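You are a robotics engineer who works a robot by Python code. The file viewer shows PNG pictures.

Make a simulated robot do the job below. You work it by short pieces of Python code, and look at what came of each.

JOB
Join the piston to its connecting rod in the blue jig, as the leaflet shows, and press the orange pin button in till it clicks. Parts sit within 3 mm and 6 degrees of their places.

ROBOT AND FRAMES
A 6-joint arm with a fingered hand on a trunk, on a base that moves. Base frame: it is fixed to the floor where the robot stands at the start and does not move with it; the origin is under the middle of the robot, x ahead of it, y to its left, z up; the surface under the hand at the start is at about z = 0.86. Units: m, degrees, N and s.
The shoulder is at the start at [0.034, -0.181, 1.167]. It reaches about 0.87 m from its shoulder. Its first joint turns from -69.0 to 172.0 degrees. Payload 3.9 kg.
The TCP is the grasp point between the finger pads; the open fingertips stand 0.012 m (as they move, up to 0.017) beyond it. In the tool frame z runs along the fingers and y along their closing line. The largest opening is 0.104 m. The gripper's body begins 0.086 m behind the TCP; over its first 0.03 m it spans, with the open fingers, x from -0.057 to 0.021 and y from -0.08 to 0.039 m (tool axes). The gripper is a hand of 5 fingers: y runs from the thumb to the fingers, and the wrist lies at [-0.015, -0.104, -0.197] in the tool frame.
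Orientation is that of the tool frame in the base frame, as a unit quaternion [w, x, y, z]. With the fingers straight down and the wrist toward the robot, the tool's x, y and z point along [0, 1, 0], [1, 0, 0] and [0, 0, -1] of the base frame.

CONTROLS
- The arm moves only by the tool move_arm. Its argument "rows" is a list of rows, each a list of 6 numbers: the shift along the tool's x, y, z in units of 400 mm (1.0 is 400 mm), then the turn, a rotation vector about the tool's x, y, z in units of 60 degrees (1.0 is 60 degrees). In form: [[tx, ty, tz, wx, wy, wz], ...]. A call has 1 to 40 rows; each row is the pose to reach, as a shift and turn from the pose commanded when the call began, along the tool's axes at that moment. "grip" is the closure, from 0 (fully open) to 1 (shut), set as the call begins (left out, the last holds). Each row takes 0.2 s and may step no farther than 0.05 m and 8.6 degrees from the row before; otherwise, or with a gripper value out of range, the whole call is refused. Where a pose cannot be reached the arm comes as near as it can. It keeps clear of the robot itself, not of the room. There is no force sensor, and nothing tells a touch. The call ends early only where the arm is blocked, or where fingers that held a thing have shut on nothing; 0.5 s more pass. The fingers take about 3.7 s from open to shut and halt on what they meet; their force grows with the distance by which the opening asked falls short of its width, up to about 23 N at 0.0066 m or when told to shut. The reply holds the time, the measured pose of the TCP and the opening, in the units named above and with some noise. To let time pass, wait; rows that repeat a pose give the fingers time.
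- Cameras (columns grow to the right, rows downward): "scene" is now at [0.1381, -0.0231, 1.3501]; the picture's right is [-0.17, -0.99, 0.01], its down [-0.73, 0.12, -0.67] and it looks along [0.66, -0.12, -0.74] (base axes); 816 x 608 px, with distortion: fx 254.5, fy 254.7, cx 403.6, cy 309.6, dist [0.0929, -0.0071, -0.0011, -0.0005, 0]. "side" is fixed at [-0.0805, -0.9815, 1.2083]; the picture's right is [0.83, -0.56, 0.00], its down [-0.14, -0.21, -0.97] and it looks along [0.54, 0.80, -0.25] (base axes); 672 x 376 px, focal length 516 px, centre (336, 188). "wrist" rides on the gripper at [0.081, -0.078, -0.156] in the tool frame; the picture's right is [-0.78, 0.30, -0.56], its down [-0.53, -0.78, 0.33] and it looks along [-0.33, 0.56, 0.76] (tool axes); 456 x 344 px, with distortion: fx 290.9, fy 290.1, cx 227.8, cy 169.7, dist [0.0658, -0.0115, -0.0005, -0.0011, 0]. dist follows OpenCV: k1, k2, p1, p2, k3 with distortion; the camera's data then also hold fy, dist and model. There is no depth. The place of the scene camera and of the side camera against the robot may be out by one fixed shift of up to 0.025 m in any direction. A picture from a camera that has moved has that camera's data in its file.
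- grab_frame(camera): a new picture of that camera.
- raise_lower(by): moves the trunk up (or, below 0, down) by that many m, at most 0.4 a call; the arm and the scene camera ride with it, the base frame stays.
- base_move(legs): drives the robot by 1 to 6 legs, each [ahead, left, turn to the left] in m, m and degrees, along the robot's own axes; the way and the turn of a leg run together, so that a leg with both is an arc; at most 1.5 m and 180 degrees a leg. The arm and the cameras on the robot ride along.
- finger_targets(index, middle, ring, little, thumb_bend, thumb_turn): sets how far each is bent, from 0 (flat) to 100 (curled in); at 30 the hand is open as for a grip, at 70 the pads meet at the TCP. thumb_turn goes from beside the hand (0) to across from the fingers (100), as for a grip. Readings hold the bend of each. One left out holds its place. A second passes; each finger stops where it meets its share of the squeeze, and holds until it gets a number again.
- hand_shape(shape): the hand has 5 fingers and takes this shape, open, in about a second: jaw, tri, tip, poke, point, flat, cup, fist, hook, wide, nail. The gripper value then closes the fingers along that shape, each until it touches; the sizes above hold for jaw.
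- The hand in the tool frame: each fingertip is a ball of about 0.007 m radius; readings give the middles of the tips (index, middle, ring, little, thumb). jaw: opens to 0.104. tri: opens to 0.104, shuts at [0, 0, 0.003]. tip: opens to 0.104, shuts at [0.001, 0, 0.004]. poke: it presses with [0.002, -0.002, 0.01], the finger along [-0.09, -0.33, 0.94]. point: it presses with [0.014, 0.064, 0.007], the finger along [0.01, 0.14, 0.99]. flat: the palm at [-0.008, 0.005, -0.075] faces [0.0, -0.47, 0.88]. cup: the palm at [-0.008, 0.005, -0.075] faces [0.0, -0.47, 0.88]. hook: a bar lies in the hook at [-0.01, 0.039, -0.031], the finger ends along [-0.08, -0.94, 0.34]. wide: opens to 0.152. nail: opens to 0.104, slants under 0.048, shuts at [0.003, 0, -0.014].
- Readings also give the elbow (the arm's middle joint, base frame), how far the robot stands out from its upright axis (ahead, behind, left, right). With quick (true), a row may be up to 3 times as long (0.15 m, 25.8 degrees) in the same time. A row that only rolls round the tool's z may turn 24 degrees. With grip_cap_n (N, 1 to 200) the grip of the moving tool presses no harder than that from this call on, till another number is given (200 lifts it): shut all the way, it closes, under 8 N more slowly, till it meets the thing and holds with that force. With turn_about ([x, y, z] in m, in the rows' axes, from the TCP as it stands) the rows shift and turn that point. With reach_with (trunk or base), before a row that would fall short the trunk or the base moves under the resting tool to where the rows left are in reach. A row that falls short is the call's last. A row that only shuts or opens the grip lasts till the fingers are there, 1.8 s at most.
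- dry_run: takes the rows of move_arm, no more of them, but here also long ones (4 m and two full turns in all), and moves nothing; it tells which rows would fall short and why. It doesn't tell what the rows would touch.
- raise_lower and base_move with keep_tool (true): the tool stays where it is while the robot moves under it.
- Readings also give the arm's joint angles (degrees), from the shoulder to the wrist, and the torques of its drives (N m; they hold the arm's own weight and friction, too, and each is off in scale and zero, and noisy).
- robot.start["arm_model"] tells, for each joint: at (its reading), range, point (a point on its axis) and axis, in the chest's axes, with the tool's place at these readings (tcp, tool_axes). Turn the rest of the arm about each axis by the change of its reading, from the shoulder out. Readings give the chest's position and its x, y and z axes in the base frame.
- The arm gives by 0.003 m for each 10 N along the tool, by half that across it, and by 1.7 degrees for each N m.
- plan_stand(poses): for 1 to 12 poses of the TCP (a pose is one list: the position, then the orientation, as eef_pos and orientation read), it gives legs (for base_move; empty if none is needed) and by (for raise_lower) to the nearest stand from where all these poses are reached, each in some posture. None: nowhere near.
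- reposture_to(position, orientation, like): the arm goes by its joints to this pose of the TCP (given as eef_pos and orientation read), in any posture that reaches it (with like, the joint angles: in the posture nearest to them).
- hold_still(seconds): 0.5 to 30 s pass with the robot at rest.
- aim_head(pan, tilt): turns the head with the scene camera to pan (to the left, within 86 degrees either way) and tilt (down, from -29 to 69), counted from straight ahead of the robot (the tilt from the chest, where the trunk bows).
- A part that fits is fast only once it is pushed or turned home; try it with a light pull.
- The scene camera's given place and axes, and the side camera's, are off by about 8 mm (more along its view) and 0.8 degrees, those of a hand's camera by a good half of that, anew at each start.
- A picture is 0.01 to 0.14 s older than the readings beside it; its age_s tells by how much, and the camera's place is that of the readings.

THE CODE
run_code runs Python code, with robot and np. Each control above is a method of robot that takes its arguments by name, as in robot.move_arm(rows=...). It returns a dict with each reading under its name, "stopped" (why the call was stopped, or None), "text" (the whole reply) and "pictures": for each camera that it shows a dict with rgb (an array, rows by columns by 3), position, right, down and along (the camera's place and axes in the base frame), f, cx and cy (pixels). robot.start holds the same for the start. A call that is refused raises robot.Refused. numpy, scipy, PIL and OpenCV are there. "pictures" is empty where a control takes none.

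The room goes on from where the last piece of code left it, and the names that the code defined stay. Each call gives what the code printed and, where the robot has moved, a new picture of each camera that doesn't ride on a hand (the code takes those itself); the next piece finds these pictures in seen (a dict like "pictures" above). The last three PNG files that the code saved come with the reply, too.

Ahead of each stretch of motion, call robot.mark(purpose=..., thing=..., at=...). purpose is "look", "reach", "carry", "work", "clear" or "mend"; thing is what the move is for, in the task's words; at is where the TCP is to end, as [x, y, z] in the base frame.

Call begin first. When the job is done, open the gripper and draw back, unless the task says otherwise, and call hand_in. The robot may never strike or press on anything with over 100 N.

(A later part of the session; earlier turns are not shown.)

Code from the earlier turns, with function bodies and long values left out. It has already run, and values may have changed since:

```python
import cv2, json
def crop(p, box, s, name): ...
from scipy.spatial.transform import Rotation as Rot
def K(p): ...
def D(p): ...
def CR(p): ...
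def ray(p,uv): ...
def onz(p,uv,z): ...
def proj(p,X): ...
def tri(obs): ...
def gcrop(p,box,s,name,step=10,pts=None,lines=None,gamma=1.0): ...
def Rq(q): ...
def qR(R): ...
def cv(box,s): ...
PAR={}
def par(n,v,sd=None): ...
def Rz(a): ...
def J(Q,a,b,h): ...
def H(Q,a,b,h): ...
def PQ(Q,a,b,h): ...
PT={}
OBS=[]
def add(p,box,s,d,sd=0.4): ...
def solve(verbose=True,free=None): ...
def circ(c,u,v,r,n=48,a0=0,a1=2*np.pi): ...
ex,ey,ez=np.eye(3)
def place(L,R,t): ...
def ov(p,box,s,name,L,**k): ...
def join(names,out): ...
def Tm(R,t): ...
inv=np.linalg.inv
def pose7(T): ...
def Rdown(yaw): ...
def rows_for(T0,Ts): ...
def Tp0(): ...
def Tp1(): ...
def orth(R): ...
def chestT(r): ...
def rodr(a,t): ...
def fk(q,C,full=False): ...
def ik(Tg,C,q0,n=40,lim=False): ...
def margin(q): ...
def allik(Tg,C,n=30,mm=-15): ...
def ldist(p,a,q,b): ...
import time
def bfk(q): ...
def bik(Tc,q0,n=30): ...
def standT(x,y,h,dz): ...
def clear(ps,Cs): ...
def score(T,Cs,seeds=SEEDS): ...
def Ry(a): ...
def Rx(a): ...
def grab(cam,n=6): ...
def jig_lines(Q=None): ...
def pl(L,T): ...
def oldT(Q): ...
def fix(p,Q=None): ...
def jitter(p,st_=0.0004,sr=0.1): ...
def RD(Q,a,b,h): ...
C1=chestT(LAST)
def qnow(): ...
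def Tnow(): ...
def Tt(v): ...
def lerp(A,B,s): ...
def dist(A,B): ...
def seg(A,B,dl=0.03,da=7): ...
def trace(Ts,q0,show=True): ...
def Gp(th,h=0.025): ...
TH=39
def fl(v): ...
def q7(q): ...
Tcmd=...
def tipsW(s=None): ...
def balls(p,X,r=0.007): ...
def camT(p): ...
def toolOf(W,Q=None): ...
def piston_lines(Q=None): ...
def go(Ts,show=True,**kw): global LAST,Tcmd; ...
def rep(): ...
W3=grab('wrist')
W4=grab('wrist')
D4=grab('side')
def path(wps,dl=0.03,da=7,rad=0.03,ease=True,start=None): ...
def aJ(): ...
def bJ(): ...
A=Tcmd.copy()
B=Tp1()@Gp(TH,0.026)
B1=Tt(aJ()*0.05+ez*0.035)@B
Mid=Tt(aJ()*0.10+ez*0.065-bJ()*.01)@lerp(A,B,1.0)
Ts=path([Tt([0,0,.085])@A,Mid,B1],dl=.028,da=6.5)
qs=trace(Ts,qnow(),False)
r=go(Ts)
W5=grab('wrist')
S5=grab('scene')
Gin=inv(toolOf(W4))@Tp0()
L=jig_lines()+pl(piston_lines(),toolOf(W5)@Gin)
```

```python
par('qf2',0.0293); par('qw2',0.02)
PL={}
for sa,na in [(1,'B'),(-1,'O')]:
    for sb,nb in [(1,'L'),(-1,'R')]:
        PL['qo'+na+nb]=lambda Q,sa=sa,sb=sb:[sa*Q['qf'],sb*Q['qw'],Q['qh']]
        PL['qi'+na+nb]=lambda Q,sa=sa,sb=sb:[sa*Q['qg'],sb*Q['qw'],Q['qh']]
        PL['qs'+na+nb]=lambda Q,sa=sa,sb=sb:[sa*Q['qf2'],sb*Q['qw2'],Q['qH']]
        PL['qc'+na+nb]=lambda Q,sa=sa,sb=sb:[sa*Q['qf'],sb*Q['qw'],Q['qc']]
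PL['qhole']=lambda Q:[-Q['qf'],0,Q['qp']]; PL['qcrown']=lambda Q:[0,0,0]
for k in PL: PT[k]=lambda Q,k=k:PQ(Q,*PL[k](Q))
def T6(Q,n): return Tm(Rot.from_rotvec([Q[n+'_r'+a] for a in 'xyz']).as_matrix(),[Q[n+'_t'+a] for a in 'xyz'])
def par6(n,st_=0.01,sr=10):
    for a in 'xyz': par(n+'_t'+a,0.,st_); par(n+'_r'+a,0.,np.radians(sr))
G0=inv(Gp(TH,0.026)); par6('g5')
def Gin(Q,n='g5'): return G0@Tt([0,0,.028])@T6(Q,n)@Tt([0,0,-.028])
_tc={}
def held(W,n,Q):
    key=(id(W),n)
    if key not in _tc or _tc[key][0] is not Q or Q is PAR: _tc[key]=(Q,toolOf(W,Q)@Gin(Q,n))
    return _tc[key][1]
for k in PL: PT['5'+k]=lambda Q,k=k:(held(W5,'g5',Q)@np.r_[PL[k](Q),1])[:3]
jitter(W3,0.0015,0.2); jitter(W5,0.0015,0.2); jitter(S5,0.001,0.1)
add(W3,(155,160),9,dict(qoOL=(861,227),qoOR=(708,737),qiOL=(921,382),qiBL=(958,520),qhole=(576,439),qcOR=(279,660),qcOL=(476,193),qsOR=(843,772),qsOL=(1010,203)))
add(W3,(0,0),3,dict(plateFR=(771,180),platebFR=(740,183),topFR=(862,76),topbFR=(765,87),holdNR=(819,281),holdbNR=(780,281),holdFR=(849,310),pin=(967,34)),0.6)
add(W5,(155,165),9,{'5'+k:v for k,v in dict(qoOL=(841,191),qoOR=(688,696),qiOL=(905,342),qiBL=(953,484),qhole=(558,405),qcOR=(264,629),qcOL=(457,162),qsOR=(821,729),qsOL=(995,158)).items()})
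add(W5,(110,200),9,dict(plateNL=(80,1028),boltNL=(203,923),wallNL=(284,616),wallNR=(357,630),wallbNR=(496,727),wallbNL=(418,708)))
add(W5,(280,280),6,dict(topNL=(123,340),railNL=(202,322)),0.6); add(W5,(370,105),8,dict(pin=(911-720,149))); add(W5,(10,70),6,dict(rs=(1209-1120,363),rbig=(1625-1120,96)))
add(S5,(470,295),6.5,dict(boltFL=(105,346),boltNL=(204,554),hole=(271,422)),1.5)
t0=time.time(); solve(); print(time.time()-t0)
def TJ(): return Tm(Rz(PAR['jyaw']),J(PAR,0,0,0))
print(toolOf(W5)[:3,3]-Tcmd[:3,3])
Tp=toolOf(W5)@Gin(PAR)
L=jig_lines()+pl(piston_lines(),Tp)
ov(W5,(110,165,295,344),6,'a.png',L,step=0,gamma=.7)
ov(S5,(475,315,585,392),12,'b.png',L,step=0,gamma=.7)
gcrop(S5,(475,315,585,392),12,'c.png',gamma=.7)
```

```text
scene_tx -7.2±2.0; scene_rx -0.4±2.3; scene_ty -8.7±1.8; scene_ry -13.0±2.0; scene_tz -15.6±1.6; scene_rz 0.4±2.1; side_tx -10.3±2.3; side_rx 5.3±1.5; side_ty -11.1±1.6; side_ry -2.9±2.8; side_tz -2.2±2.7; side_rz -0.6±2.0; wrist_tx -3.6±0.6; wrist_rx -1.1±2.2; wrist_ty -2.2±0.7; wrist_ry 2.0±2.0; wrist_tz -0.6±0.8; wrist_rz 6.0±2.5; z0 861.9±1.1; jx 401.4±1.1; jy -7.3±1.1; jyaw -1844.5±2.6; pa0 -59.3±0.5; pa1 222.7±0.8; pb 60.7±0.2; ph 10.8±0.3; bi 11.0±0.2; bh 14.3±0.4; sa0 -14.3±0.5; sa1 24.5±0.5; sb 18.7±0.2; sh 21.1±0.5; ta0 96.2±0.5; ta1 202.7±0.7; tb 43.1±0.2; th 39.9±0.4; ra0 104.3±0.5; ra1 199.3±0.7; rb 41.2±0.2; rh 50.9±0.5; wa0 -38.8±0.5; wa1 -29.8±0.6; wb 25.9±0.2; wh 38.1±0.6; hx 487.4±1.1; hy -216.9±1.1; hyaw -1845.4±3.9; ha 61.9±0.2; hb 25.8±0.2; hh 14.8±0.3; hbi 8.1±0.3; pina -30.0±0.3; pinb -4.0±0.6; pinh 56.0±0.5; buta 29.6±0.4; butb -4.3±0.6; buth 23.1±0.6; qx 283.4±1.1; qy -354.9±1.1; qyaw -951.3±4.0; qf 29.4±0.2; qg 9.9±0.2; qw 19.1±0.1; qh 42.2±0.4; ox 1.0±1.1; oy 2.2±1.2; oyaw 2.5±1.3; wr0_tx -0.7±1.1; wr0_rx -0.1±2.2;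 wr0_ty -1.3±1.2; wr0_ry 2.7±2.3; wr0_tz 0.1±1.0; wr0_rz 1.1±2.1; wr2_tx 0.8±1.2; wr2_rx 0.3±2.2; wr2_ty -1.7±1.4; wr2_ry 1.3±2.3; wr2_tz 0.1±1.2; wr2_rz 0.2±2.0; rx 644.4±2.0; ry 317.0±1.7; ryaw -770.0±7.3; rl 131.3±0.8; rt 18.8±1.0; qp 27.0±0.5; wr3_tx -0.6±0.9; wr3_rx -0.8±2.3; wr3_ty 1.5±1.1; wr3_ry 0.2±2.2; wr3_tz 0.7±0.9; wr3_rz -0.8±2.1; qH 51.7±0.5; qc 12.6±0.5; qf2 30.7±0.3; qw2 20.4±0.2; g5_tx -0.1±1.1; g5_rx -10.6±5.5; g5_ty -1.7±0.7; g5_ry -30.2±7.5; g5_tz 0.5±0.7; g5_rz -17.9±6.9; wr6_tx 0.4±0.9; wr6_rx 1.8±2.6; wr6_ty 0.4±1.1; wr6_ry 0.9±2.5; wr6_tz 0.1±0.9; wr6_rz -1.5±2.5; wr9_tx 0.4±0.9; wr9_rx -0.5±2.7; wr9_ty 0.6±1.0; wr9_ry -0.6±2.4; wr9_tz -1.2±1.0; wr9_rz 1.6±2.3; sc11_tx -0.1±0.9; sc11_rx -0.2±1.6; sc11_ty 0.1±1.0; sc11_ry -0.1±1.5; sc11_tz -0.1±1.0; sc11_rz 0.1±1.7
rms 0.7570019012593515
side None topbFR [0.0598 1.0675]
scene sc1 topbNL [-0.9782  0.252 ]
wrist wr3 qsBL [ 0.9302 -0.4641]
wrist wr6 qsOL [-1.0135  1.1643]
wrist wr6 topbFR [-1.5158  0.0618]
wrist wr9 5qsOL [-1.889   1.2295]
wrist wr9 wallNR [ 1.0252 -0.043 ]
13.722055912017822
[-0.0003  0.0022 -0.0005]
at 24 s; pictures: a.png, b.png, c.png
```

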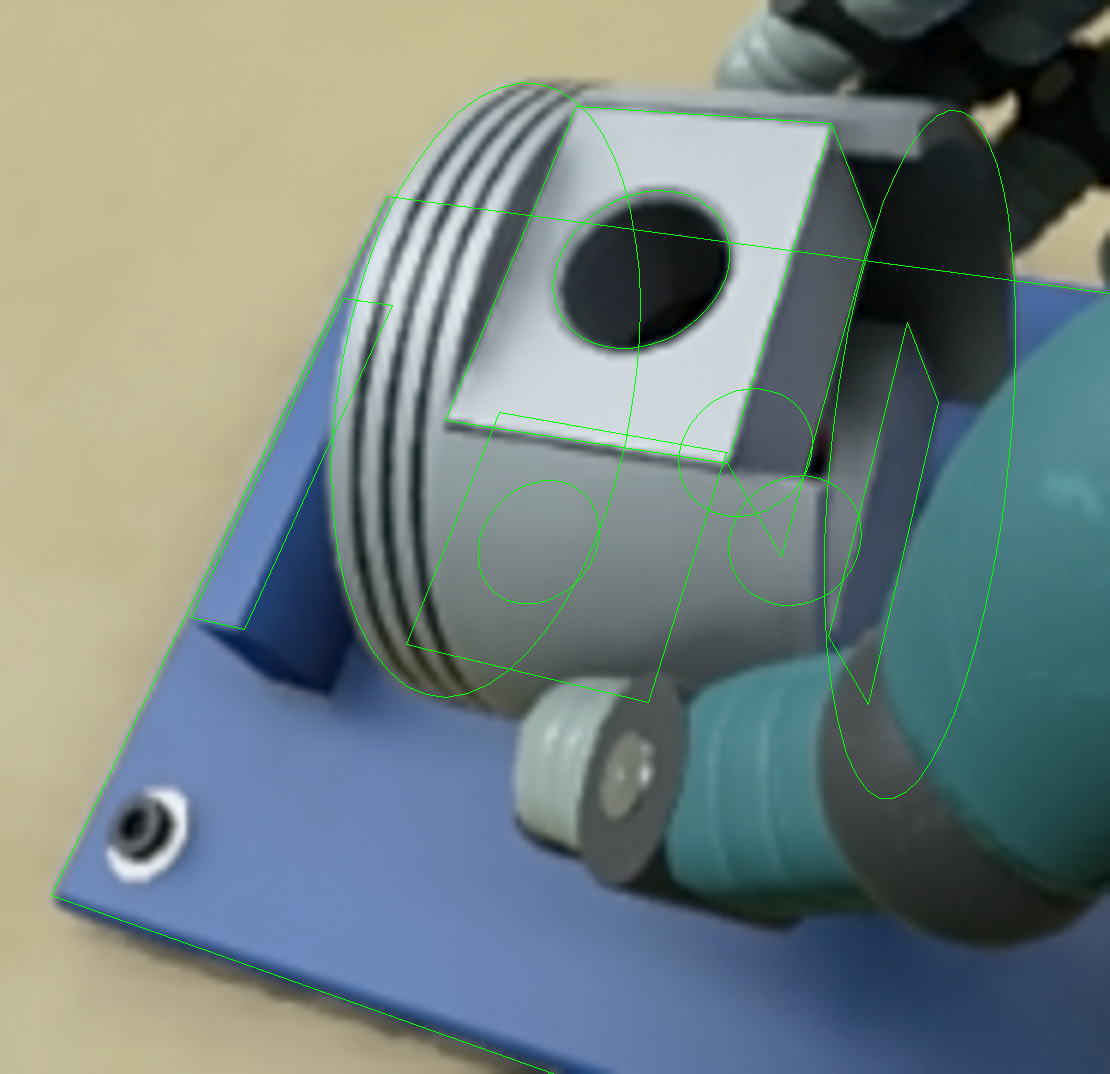

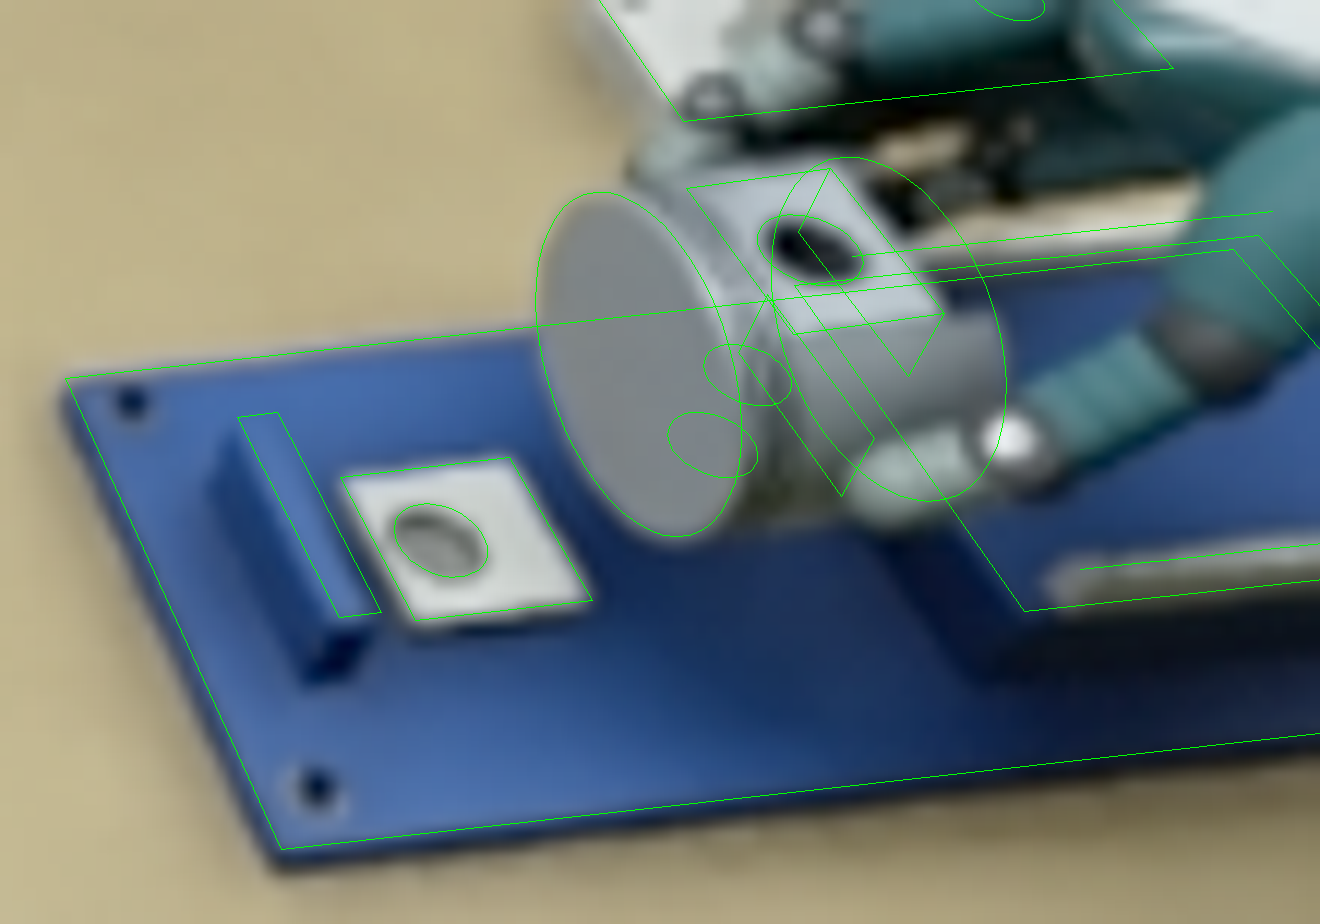

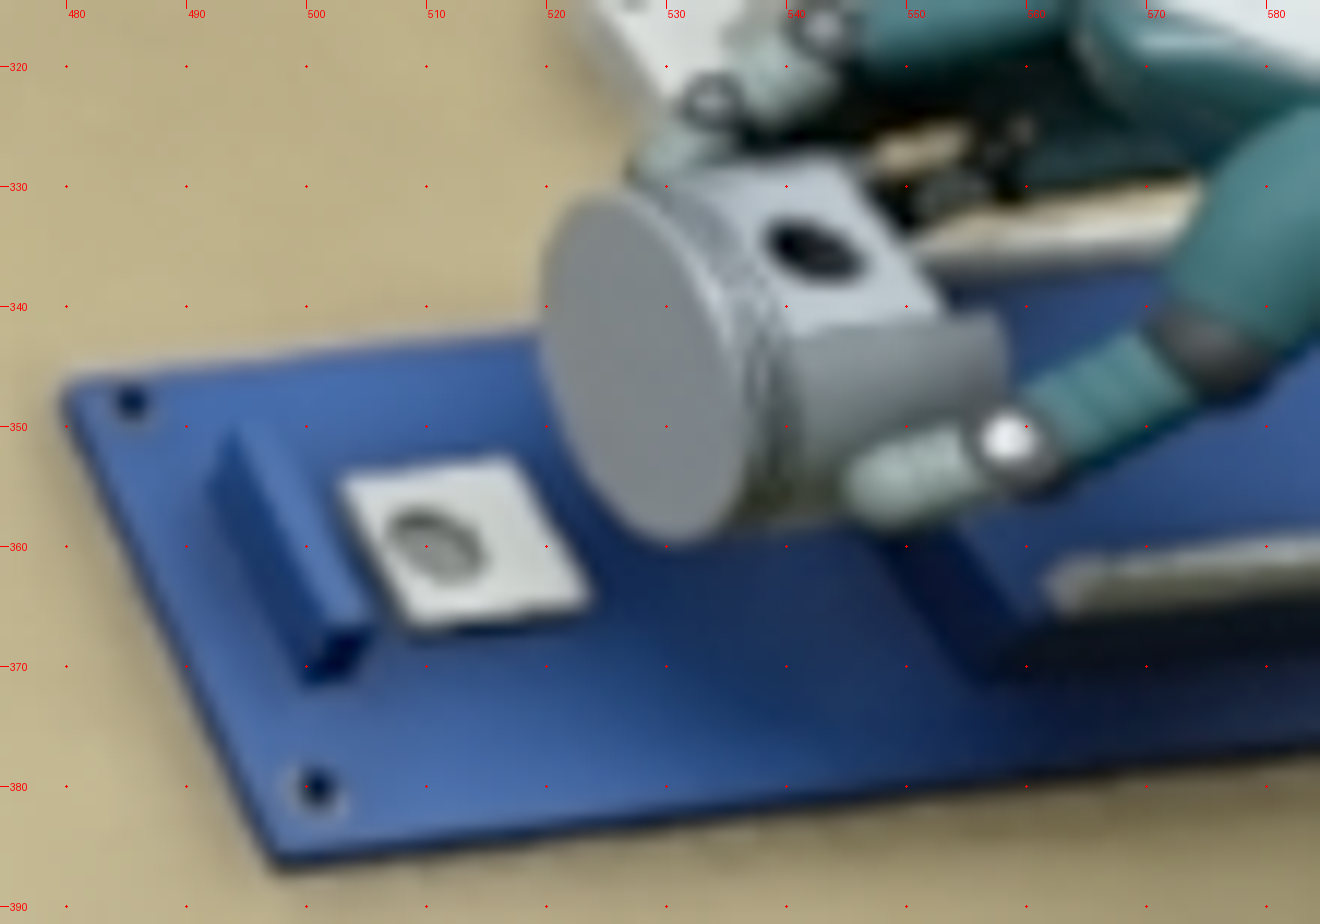

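```python
OBS[:]=[o for o in OBS if not (o[1].endswith('qsOL') or o[0] is S5)]
add(S5,(475,315),12,{'boltFL':(132,402),'boltNL':(317,787),'hole':(437,546),'seatFL':(337,477),'seatFR':(511,456),'seatNR':(596,606),'seatNL':(413,627),'5qhole':(813,250),'5qcrown':(641,368),'5qoOR':(949,314)})
solve(False)
def showp(Tp):
    d=inv(TJ())@Tp; b=(d@np.array([PAR['qf'],0,PAR['qp'],1]))[:3]
    print('piston lower flat centre in jig mm',(b*1000).round(1),'seat',round(PAR['sh']*1000,1),'rot',np.degrees(Rot.from_matrix(d[:3,:3]@np.stack([-ez,ey,ex],1).T).as_rotvec()).round(2))
Tp=toolOf(W5)@Gin(PAR); showp(Tp)
print({k:round(PAR[k]*1000,1) for k in ['qf','qg','qw','qh','qp','qc','qH','sa0','wa1','sh','z0']})
def Tp1(a=0,b=0,h=0):
    Rj=Rz(PAR['jyaw']); return Tm(np.stack([-ez,Rj[:,1],Rj[:,0]],1),J(PAR,a-PAR['qp'],b,PAR['sh']+PAR['qf']+h))
off=toolOf(W5)[:3,3]-Tcmd[:3,3]; print('off',off)
Tg=Tp1(0.0,0,0.008)@inv(Tp)@Tcmd
r=go(path([Tt(aJ()*.003+ez*.012)@Tg,Tg],dl=.015,rad=.012))
def track(Wa,Wb,X,uva=None,half=6,srch=8,U=6,Ta=np.eye(4),Tb=np.eye(4),ax=(ex,ey)):
    fa,fb=fix(Wa),fix(Wb); P3=np.array([X,X+.002*ax[0],X+.002*ax[1]])
    a=proj(fa,P3@Ta[:3,:3].T+Ta[:3,3]); b=proj(fb,P3@Tb[:3,:3].T+Tb[:3,3])
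    if uva is None: uva=a[0]
    M=(a[1:]-a[0]).T@inv((b[1:]-b[0]).T)
    def samp(W,c,M,h):
        g=np.arange(-h*U,h*U+1)/U; gx,gy=np.meshgrid(g,g)
        return cv2.remap(W['rgb'].astype(np.float32),np.float32(c[0]+M[0,0]*gx+M[0,1]*gy),np.float32(c[1]+M[1,0]*gx+M[1,1]*gy),cv2.INTER_CUBIC,borderMode=cv2.BORDER_REPLICATE)
    c=cv2.matchTemplate(samp(Wb,b[0],np.eye(2),half+srch),samp(Wa,uva,M,half),cv2.TM_CCOEFF_NORMED)
    _,mx,_,loc=cv2.minMaxLoc(c); d=np.array(loc)/U-srch
    return b[0]+d,mx,d
W6=grab('wrist'); S6=grab('scene')
for p,k,uv,sd in OBS:
    if p is W5:
        if k[0]=='5':
            X=np.array(PL[k[1:]](PAR),float); u,m,d=track(W5,W6,X,uv,half=4,Ta=toolOf(W5)@Gin(PAR),Tb=toolOf(W6)@Gin(PAR),ax=(ey,ez))
        else: u,m,d=track(W5,W6,PT[k](PAR),uv)
        print(k,u.round(1),round(m,2),d.round(1),(u-uv).round(1))
ov(W6,(0,0,456,344),3,'a.png',jig_lines()+pl(piston_lines(),toolOf(W6)@Gin(PAR)),step=0,gamma=.7)
```

```text
piston lower flat centre in jig mm [48.7 -3.1 55. ] seat 21.0 rot [-1.12 -1.63  0.91]
{'qf': np.float64(29.7), 'qg': np.float64(9.9), 'qw': np.float64(19.1), 'qh': np.float64(42.1), 'qp': np.float64(27.0), 'qc': np.float64(12.6), 'qH': np.float64(51.1), 'sa0': np.float64(-14.3), 'wa1': np.float64(-29.7), 'sh': np.float64(21.0), 'z0': np.float64(861.8)}
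off [-0.0003  0.002  -0.0003]
t 25.1 cmd [ 0.4025 -0.0127  0.9283] err mm [ 0.1  0.3 -0.9] rot [-0.02  0.2   0.02] gap 0.0636 bend [47.0, 46.0, 48.0, 50.0, 45.0, 99.0]
  q [-1.8, 63.8, 0.0, 95.9, 113.4, -46.3, 3.9] tq [9.95, 14.45, 0.1, 3.55, 0.33, 0.64, 0.07] chest [0.0275, 0.4508, 1.2504]
5qoOL [248.  185.7] 1.0 [0.  0.5] [0. 0.]
5qoOR [231.  241.8] 1.0 [ 0.2 -0.2] [ 0.1 -0. ]
5qiOL [255.1 202.6] 1.0 [ 0.3 -0.3] [0.  0.1]
5qiBL [260.3 218.2] 0.99 [-0.3 -0.2] [-0.1 -0. ]
5qhole [216.5 210.6] 0.97 [0.2 1.5] [-0.   1.1]
5qcOR [183.8 234.3] 1.0 [ 0.  -0.5] [-0.1 -0.1]
5qcOL [205.3 182.5] 1.0 [-0.2  0.2] [ 0. -0.]
5qsOR [245.7 245.4] 1.0 [-0.3  0. ] [-0.  -0.1]
plateNL [149.5 329.3] 0.99 [2.3 0.5] [31.1 15.6]
boltNL [165.5 315.1] 0.97 [1.5 0.3] [33.4 13. ]
wallNL [169.1 280.7] 0.81 [-5.7  8. ] [28.  12.8]
wallNR [193.6 272.7] 0.45 [ 8.  -2.3] [44.5  3.2]
wallbNR [203.9 280.5] 0.77 [ 5. -8.] [39.3  0.2]
wallbNL [180.7 280.5] 0.9 [-8.  -5.7] [24.8  2.3]
topNL [391.6 350.3] 0.3 [-1.3 -8. ] [91.6 14.2]
railNL [422.9 349.2] -0.4 [ 6.5 -5.8] [109.7  16. ]
pin [461.9 104.7] 0.56 [-8.  8.] [ 68.5 -18.4]
rs [ 34.3 129.9] 0.99 [1.  0.3] [10.  -0.1]
rbig [106.9  82.3] 0.7 [ 1.8 -0.2] [13.3 -3.2]
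at 25 s; pictures: scene, side, a.png
```

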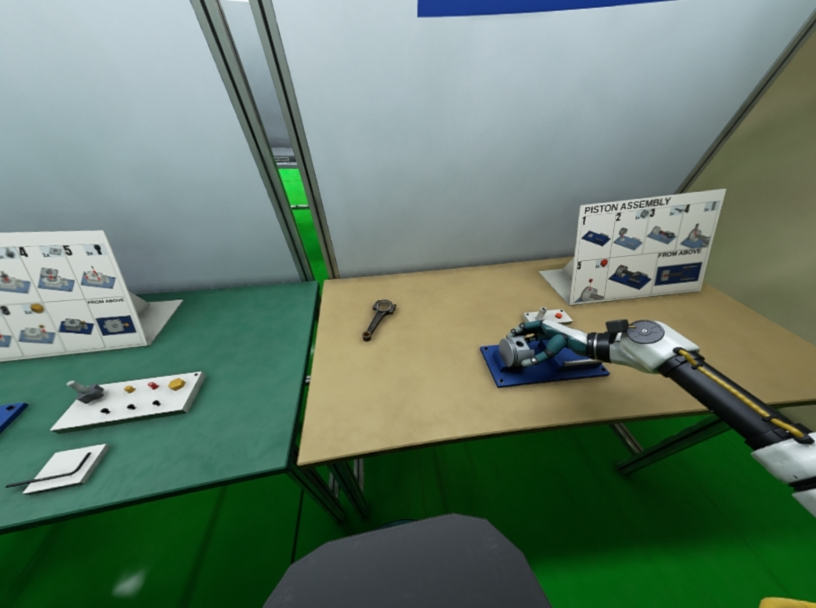

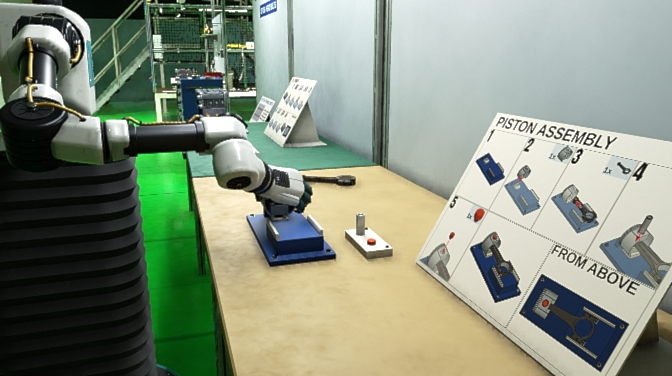

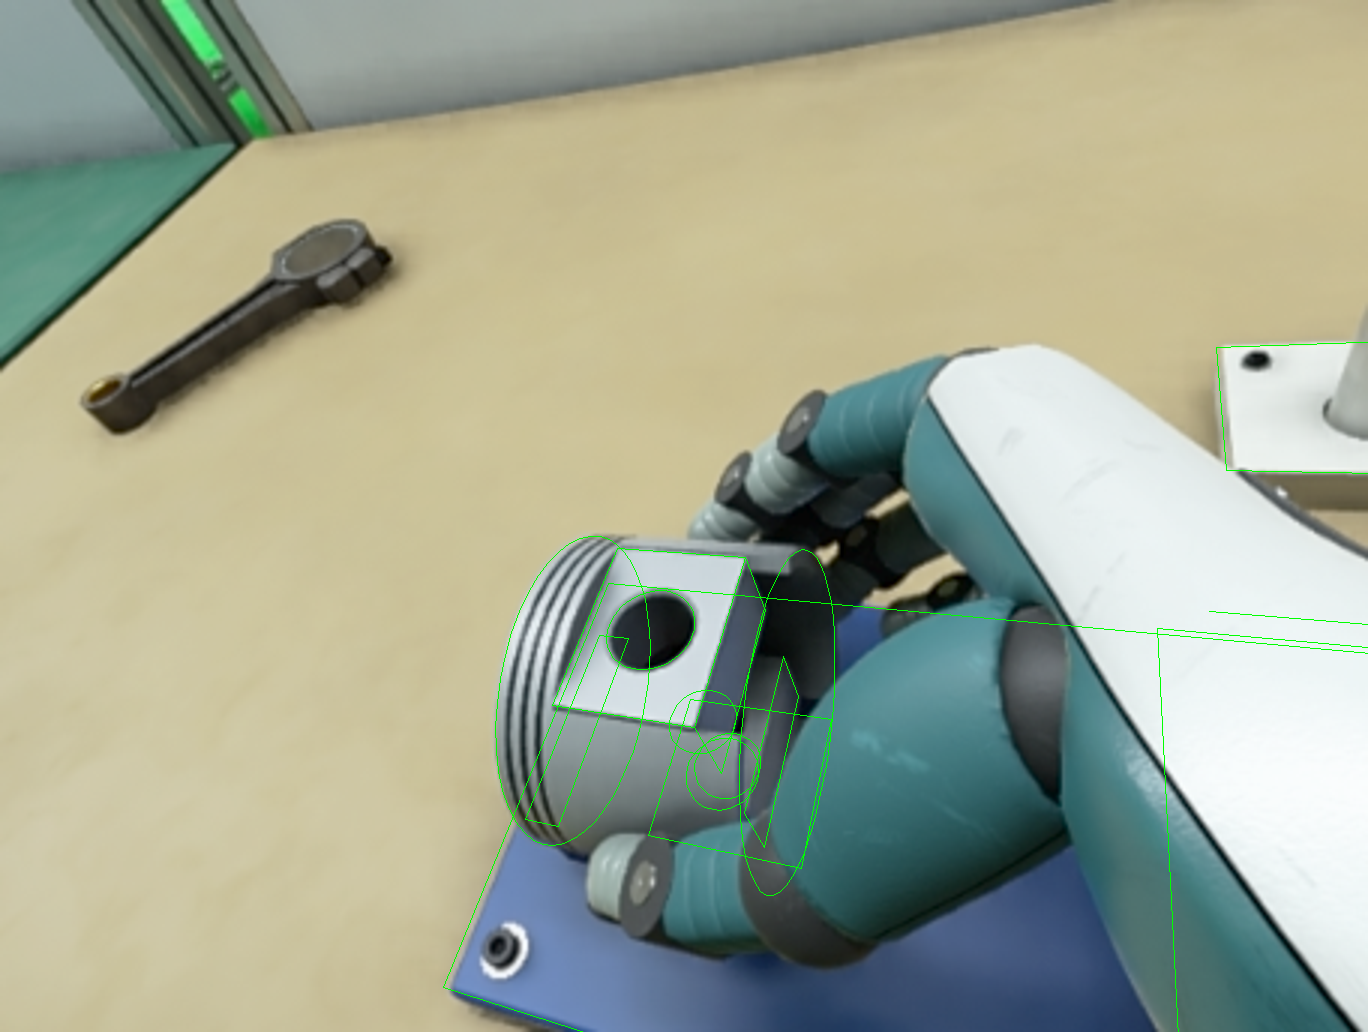

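```python
def addtrack(Wa,Wb,keys,thr=.9,sd=.4,**k):
    for p,kk,uv,_ in list(OBS):
        if p is Wa and kk in keys:
            u,m,d=track(Wa,Wb,PT[kk](PAR),uv,**k); print(kk,u.round(1),round(m,2),d.round(1))
            if m>thr: OBS.append((Wb,kk,u,sd))
def n6(n): return [n+'_'+t+a for t in 'tr' for a in 'xyz']
jitter(W6,.0012,.15); jitter(S6,.001,.1)
addtrack(W5,W6,['plateNL','boltNL','rs']); addtrack(W5,W6,['rbig'],half=16,srch=5)
add(W6,(0,0),3,dict(holdFL=(1218,345),hboltFL=(1259,358)),.7)
addtrack(S5,S6,['boltFL','boltNL'],half=4,srch=3)
for k in PL: PT['6'+k]=lambda Q,k=k:(held(W6,'g5',Q)@np.r_[PL[k](Q),1])[:3]
for p,k,uv,sd in list(OBS):
    if p is S5 and k in('5qhole',):
        u,m,d=track(S5,S6,np.array(PL[k[1:]](PAR),float),uv,half=7,srch=3,Ta=toolOf(W5)@Gin(PAR),Tb=toolOf(W6)@Gin(PAR),ax=(ey,ez)); print(k,u,m,d); OBS.append((S6,'6'+k[1:],u,.4))
solve(False,free=n6(W6['id'])+n6(S6['id']))
Tp=toolOf(W6)@Gin(PAR); showp(Tp); print(toolOf(W6)[:3,3]-Tcmd[:3,3])
solve(False)
Tp=toolOf(W6)@Gin(PAR); showp(Tp); print(toolOf(W6)[:3,3]-Tcmd[:3,3])
D6=grab('side')
L=jig_lines()+pl(piston_lines(),Tp)
ov(S6,(475,325,555,392),12,'b.png',L,step=0,gamma=.7)
gcrop(D6,(250,190,310,230),18,'c.png',gamma=.6)
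```

```text
plateNL [149.5 329.3] 0.99 [2.3 0.5]
boltNL [165.5 315.1] 0.97 [1.5 0.3]
rs [ 34.3 129.9] 0.99 [1.  0.3]
rbig [106.6  82.6] 0.99 [1.5 0.2]
boltFL [485.7 348.1] 1.0 [0.2 0. ]
boltNL [500.9 380.1] 0.97 [0.2 0. ]
5qhole [519.3364 343.3371] 0.9789932370185852 [-0.5  0. ]
piston lower flat centre in jig mm [ 1.   0.5 29.4] seat 21.0 rot [ 0.07 -0.03 -0.08]
[-0.0001  0.001   0.0001]
piston lower flat centre in jig mm [ 1.   0.5 29.3] seat 21.0 rot [ 0.08 -0.04 -0.1 ]
[-0.0002  0.0005  0.0002]
at 25 s; pictures: b.png, c.png
```

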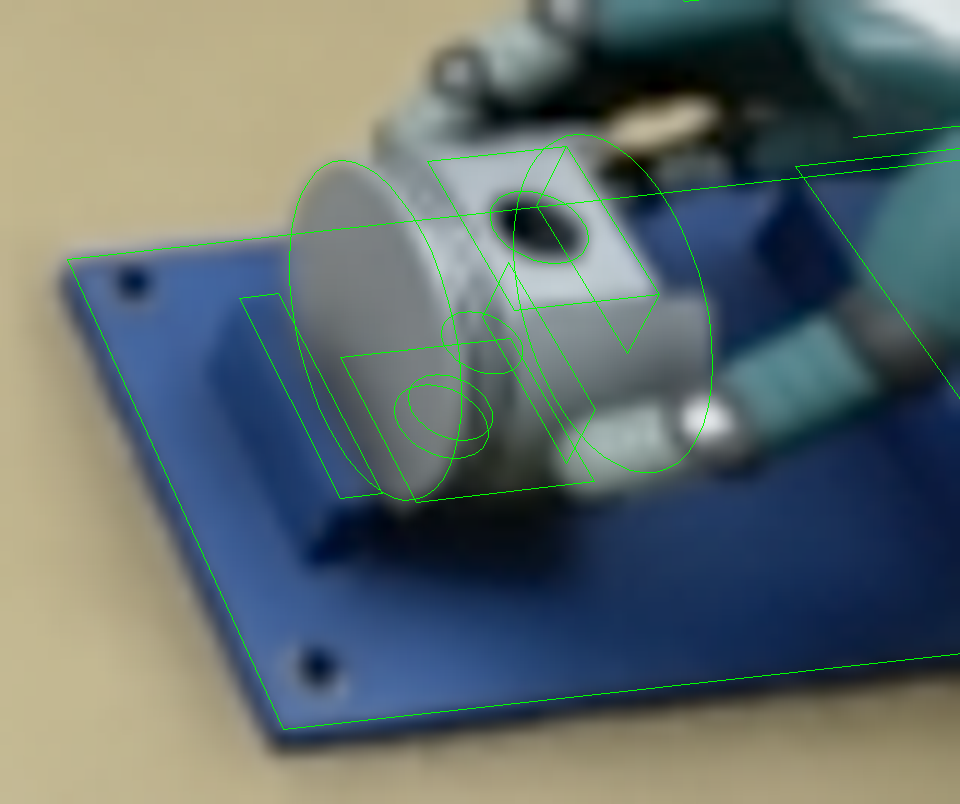

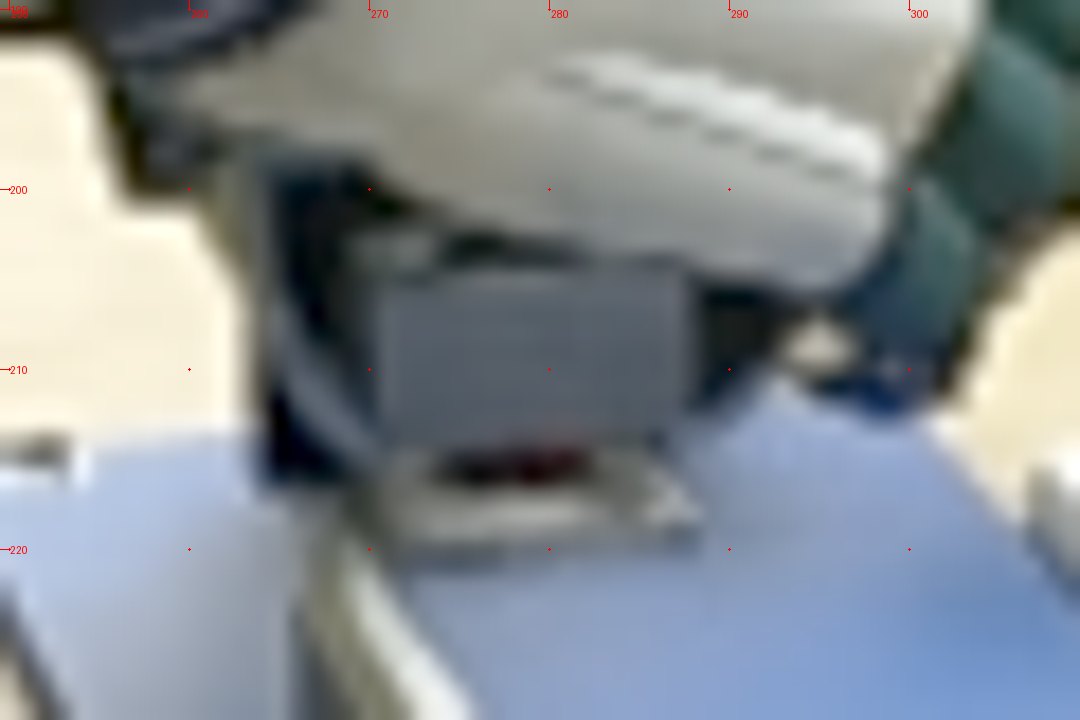

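```python
uv=proj(fix(D6),np.array([PT['6'+k](PAR) for k in ('qiBL','qiBR','qoBL','qoBR')])); print(uv,uv.mean(0))
if abs(uv[:,0].mean()-279.1)<0.6:
    Tg=Tt(-aJ()*.0012-bJ()*.0005)@Tcmd
    r=go([Tt([0,0,-.001])@Tg,Tt([0,0,-.003])@Tg,Tt([0,0,-.005])@Tg,Tt([0,0,-.007])@Tg,Tt([0,0,-.0088])@Tg])
    W7=grab('wrist'); D7=grab('side'); S7=grab('scene')
    jitter(W7,.0012,.15); addtrack(W6,W7,['plateNL','boltNL','rs','rbig','holdFL','hboltFL'])
    solve(False,free=n6(W7['id']))
    Tp=toolOf(W7)@Gin(PAR); showp(Tp); print(toolOf(W7)[:3,3]-Tcmd[:3,3])
    def slip(W):
        for p,k,uv,sd in OBS:
            if p is W5 and k[0]=='5':
                u,m,d=track(W5,W,np.array(PL[k[1:]](PAR),float),uv,half=4,Ta=toolOf(W5)@Gin(PAR),Tb=toolOf(W)@Gin(PAR),ax=(ey,ez)); print(k,round(m,2),(u-uv).round(1),end='; ')
    slip(W7)
    gcrop(D7,(250,190,310,230),14,'c.png',gamma=.6)
```

```text
[[287.9009 204.4965]
 [270.2514 206.0433]
 [288.1258 213.2953]
 [270.5567 214.925 ]] [279.2087 209.69  ]
t 26.5 cmd [ 0.4023 -0.0114  0.9195] err mm [-0.2  0.1  1.7] rot [-0.02  0.2   0.02] gap 0.0636 bend [47.0, 46.0, 48.0, 50.0, 45.0, 99.0]
  q [-1.5, 62.2, 0.0, 95.2, 112.2, -47.0, 3.4] tq [9.82, 14.08, 0.12, 3.69, 0.28, 0.67, 0.05] chest [0.0274, 0.451, 1.2504]
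plateNL [145.6 325.9] 1.0 [-0.2  0. ]
boltNL [162.2 311.3] 0.98 [-0.7 -0.2]
rs [ 30.8 125.3] 0.99 [-0.2 -0.3]
rbig [102.6  78.9] 0.91 [-1.3  0.8]
holdFL [408.9 107.2] 1.0 [-1.  0.]
hboltFL [423.1 111.1] 0.99 [ 1.  -0.3]
piston lower flat centre in jig mm [-0.2 -0.  20.9] seat 21.0 rot [ 0.07 -0.07 -0.17]
[-0.0002  0.0005  0.0006]
5qoOL 1.0 [ 0.  -0.2]; 5qoOR 1.0 [-0.1 -0.2]; 5qiOL 0.99 [-0.1  0.1]; 5qiBL 0.98 [-0.1 -0. ]; 5qhole 0.98 [-0.  -0.7]; 5qcOR 0.99 [-0.1 -0.2]; 5qcOL 0.98 [ 0.  -0.2]; 5qsOR 0.99 [-0.2 -0.2];
at 27 s; pictures: scene, side, c.png
```

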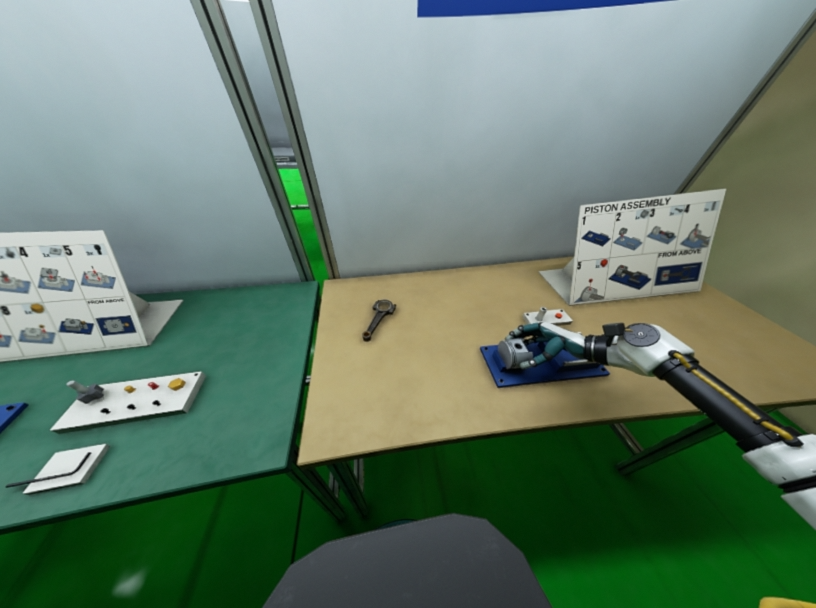

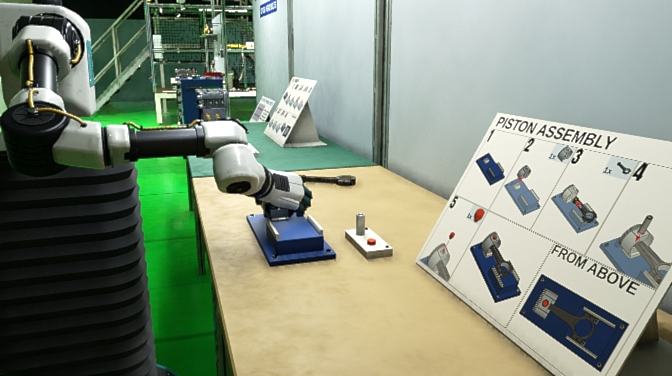

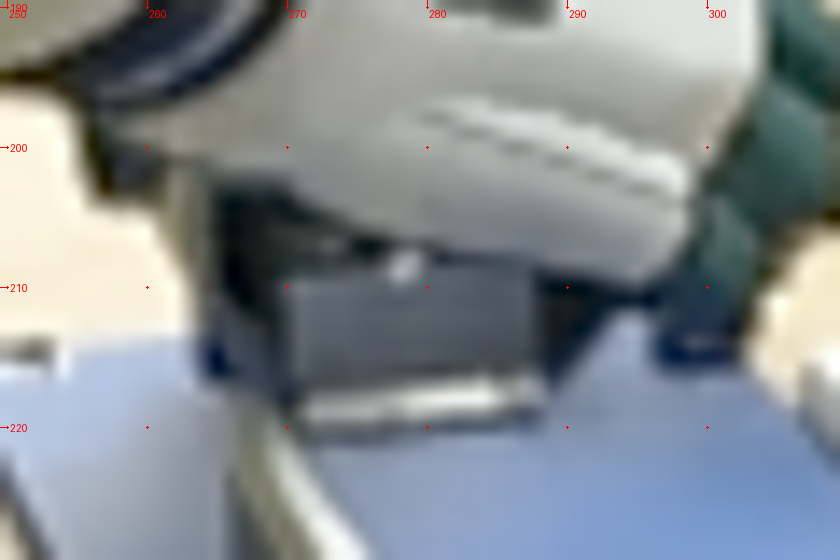

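```python
robot.mark(purpose='clear',thing='piston',at=fl(Tcmd[:3,3]+[0,0,.08]))
r=go([Tcmd],grip=0.08); print(r['fingertips'])
W8=grab('wrist'); slip(W8)
print(proj(fix(D6),np.array([J(PAR,.015,b,PAR['sh']+h) for h in (0,.02) for b in (-.019,.019)])))
u=RD(PAR,1,0,0)-RD(PAR,0,0,0)
def Trod(): return Tm(Rz(PAR['ryaw']),RD(PAR,0,0,0))
def Gr(a=0.078,h=0.0135): return Tm(Rdown(np.pi/2),[a,0,h])
R1=Trod()@Gr(); R2=Tt([0,0,.07])@R1
U=Tt([0,0,.10])@Tcmd
Ts=path([U,Tt([0,0,.04])@R2,R2],dl=.035,da=7.5)
print(); qs=trace(Ts+seg(R2,R1),qnow())
```

```text
t 27.7 cmd [ 0.4023 -0.0114  0.9195] err mm [-0.6  0.2  2.1] rot [-0.02  0.2   0.02] gap 0.0961 bend [32.0, 33.0, 33.0, 33.0, 33.0, 97.0]
  q [-1.6, 62.4, 0.0, 95.3, 112.4, -46.8, 3.3] tq [8.56, 13.86, 0.07, 3.33, 0.11, 0.57, -0.08] chest [0.029, 0.4514, 1.2503]
[[0.0058, 0.0545, 0.0041], [-0.0104, 0.0549, 0.0042], [-0.0282, 0.0547, -0.0007], [-0.0433, 0.0541, -0.0172], [0.0005, -0.056, 0.0028]]
5qoOL 0.99 [0.9 1.2]; 5qoOR 0.99 [0.9 1.1]; 5qiOL 0.98 [0.5 1.1]; 5qiBL 0.98 [-0.1  1.3]; 5qhole 0.97 [-0.  1.]; 5qcOR 0.99 [0.6 0.9]; 5qcOL 0.98 [0.9 0.8]; 5qsOR 0.98 [0.6 1.1]; [[270.444  218.5195]
 [287.849  216.8824]
 [270.1488 209.5569]
 [287.6343 208.0033]]

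[ 0.402 -0.011  0.933] [ -2.  65.  96. 115. -46.   3.] 48  [-0.03 -0.02  1.11]
[ 0.402 -0.011  0.965] [ -4.  71.  99. 121. -43.   5.] 43  [-0.04 -0.04  1.14]
[ 0.403 -0.011  0.998] [ -5.  79. 101. 128. -40.   4.] 36  [-0.04 -0.05  1.18]
[0.419 0.004 1.017] [  2.  73. 104. 115. -46.  12.] 40  [-0.03 -0.04  1.15]
[0.443 0.026 1.015] [ 12.  60. 104.  99. -58.  16.] 40  [ 0.01 -0.02  1.09]
[0.467 0.048 1.012] [ 19.  49. 104.  88. -69.  14.] 40  [0.05 0.01 1.05]
[0.491 0.07  1.009] [ 26.  39. 102.  79. -78.  10.] 37  [0.1  0.03 1.03]
[0.515 0.092 1.006] [ 31.  30.  99.  71. -85.   5.] 30  [0.14 0.07 1.01]
[0.539 0.114 1.004] [ 36.  22.  96.  63. -91.  -1.] 24  [0.18 0.1  1.01]
[0.563 0.136 1.001] [ 40.  15.  92.  56. -95.  -8.] 20  [0.22 0.13 1.02]
[0.587 0.158 0.998] [ 44.   9.  86.  48. -97. -16.] 18  [0.25 0.16 1.03]
[0.611 0.18  0.996] [ 48.   3.  80.  41. -97. -23.] 18  [0.27 0.19 1.04]
[0.635 0.202 0.993] [ 52.  -2.  73.  35. -96. -31.] 19  [0.29 0.21 1.06]
[0.659 0.224 0.99 ] [ 57.  -6.  64.  30. -93. -37.] 17  [0.31 0.23 1.09]
[0.683 0.246 0.987] [ 62. -10.  52.  25. -89. -44.] 13  [0.33 0.25 1.12]
[0.701 0.262 0.968] [ 67. -12.  40.  23. -82. -49.] 11  [0.34 0.26 1.14]
[0.701 0.262 0.952] [ 67. -12.  38.  23. -79. -51.] 11  [0.34 0.26 1.14]
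[0.701 0.262 0.945] [ 66. -12.  37.  24. -78. -51.] 11  [0.34 0.26 1.14]
[0.701 0.262 0.922] [ 67. -11.  32.  24. -74. -53.] 12  [0.34 0.26 1.14]
[0.701 0.262 0.899] [ 68. -11.  25.  25. -69. -56.] 12  [0.34 0.25 1.15]
[0.701 0.262 0.875] [ 80. -10.  -3.  31. -54. -64.] -5 ERR 0.004 [0.35 0.25 1.21]
at 28 s; pictures: scene, side
```

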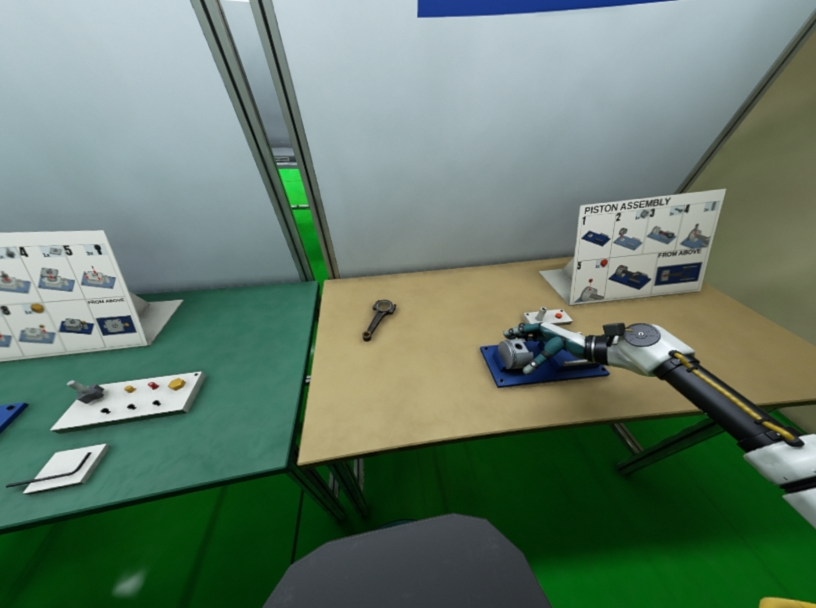

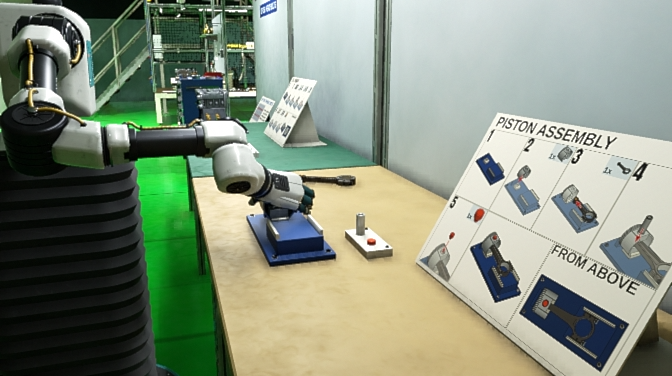

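```python
Ca=Tm(orth(np.array([[0.9633, -0.2532, -0.0887], [0.2545, 0.9671, 0.003], [0.0851, -0.0255, 0.996]]).T),[0.0442, 0.4495, 1.1694]); Cb=C1.copy()
Rr=Rdown(PAR['jyaw']+np.pi/2)
ps_=dict(rod=Trod()@Gr(.074),rodup=Tt([0,0,.1])@Trod()@Gr(.074),ins=Tm(Rr,J(PAR,.11,0,.053)),fin=Tm(Rr,J(PAR,.074,0,.053)))
for yw in (-15,0,15):
    R=Rdown(np.radians(yw)); ps_['pin%d'%yw]=Tm(R,PT['pin'](PAR)); ps_['but%d'%yw]=Tm(R,PT['but'](PAR)); ps_['j%d'%yw]=Tm(R,J(PAR,0,0,.09))
for dz in (0.02,0.04):
    C=lerp(Ca,Cb,dz/.08)
    for k,T in ps_.items():
        q,e=ik(T,C,[30,40,80,40,-70,0]); print(dz,k,q.round(),round(margin(q)),round(e,4),fk(q,C,True)[1][2].round(2))
```

```text
0.02 rod [ 63. -12.  46.  22. -82. -50.] 11 0.0 [0.33 0.26 1.05]
0.02 rodup [ 69. -13.  53.  22. -93. -44.] 10 0.0 [0.35 0.26 1.08]
0.02 ins [  5.  67. 115.  60. -66.  20.] 29 0.0387 [-0.01 -0.03  1.06]
0.02 fin [-22.  99. 120.  57. -34.  50.] 24 0.0191 [-0.   -0.06  1.22]
0.02 pin-15 [ 44.  39.  73.  39. -80. -10.] 35 0.0 [0.16 0.02 1.01]
0.02 but-15 [ 50.  40.  55.  42. -72. -23.] 43 0.0 [0.18 0.01 1.03]
0.02 j-15 [ 12.  54. 128.  45. -86.  31.] 16 0.0 [ 0.02 -0.01  1.  ]
0.02 pin0 [ 49.  40.  66.  48. -83. -28.] 32 0.0 [0.17 0.01 1.03]
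0.02 but0 [ 61.  40.  40.  47. -76. -46.] 38 0.0 [0.2  0.   1.07]
0.02 j0 [  8.  66. 126.  61. -72.  19.] 18 0.0 [-0.   -0.03  1.06]
0.02 pin15 [ 57.  39.  54.  53. -88. -48.] 27 0.0 [0.2  0.01 1.06]
0.02 but15 [ 76.  38.  17.  45. -80. -71.] 15 0.0414 [0.23 0.01 1.13]
0.02 j15 [ 11.  68. 121.  74. -70.   0.] 23 0.0 [-0.   -0.04  1.07]
0.04 rod [ 63. -12.  41.  23. -78. -52.] 11 0.0 [0.33 0.26 1.07]
0.04 rodup [ 68. -13.  50.  22. -90. -45.] 10 0.0 [0.34 0.26 1.1 ]
0.04 ins [-13.  84. 113.  59. -44.  33.] 31 0.0259 [-0.04 -0.05  1.17]
0.04 fin [ -6.  73. 117.  51. -57.  33.] 27 0.0 [-0.04 -0.04  1.11]
0.04 pin-15 [ 43.  37.  71.  38. -77. -11.] 38 0.0 [0.16 0.03 1.02]
0.04 but-15 [ 50.  39.  51.  41. -69. -25.] 46 0.0 [0.18 0.02 1.05]
0.04 j-15 [ 10.  50. 127.  41. -86.  27.] 17 0.0 [0.02 0.01 1.  ]
0.04 pin0 [ 48.  39.  63.  48. -80. -30.] 35 0.0 [0.17 0.02 1.04]
0.04 but0 [ 63.  39.  32.  46. -72. -50.] 30 0.0 [0.21 0.01 1.1 ]
0.04 j0 [  8.  60. 124.  57. -75.  16.] 20 0.0 [-0.   -0.02  1.05]
0.04 pin15 [ 57.  38.  50.  52. -85. -51.] 30 0.0 [0.2  0.02 1.08]
0.04 but15 [ 74.  37.  16.  46. -79. -72.] 14 0.0504 [0.23 0.01 1.15]
0.04 j15 [ 10.  63. 120.  70. -72.  -2.] 24 0.0 [ 0.   -0.03  1.06]
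at 28 s; pictures: none, as the robot has not moved
```

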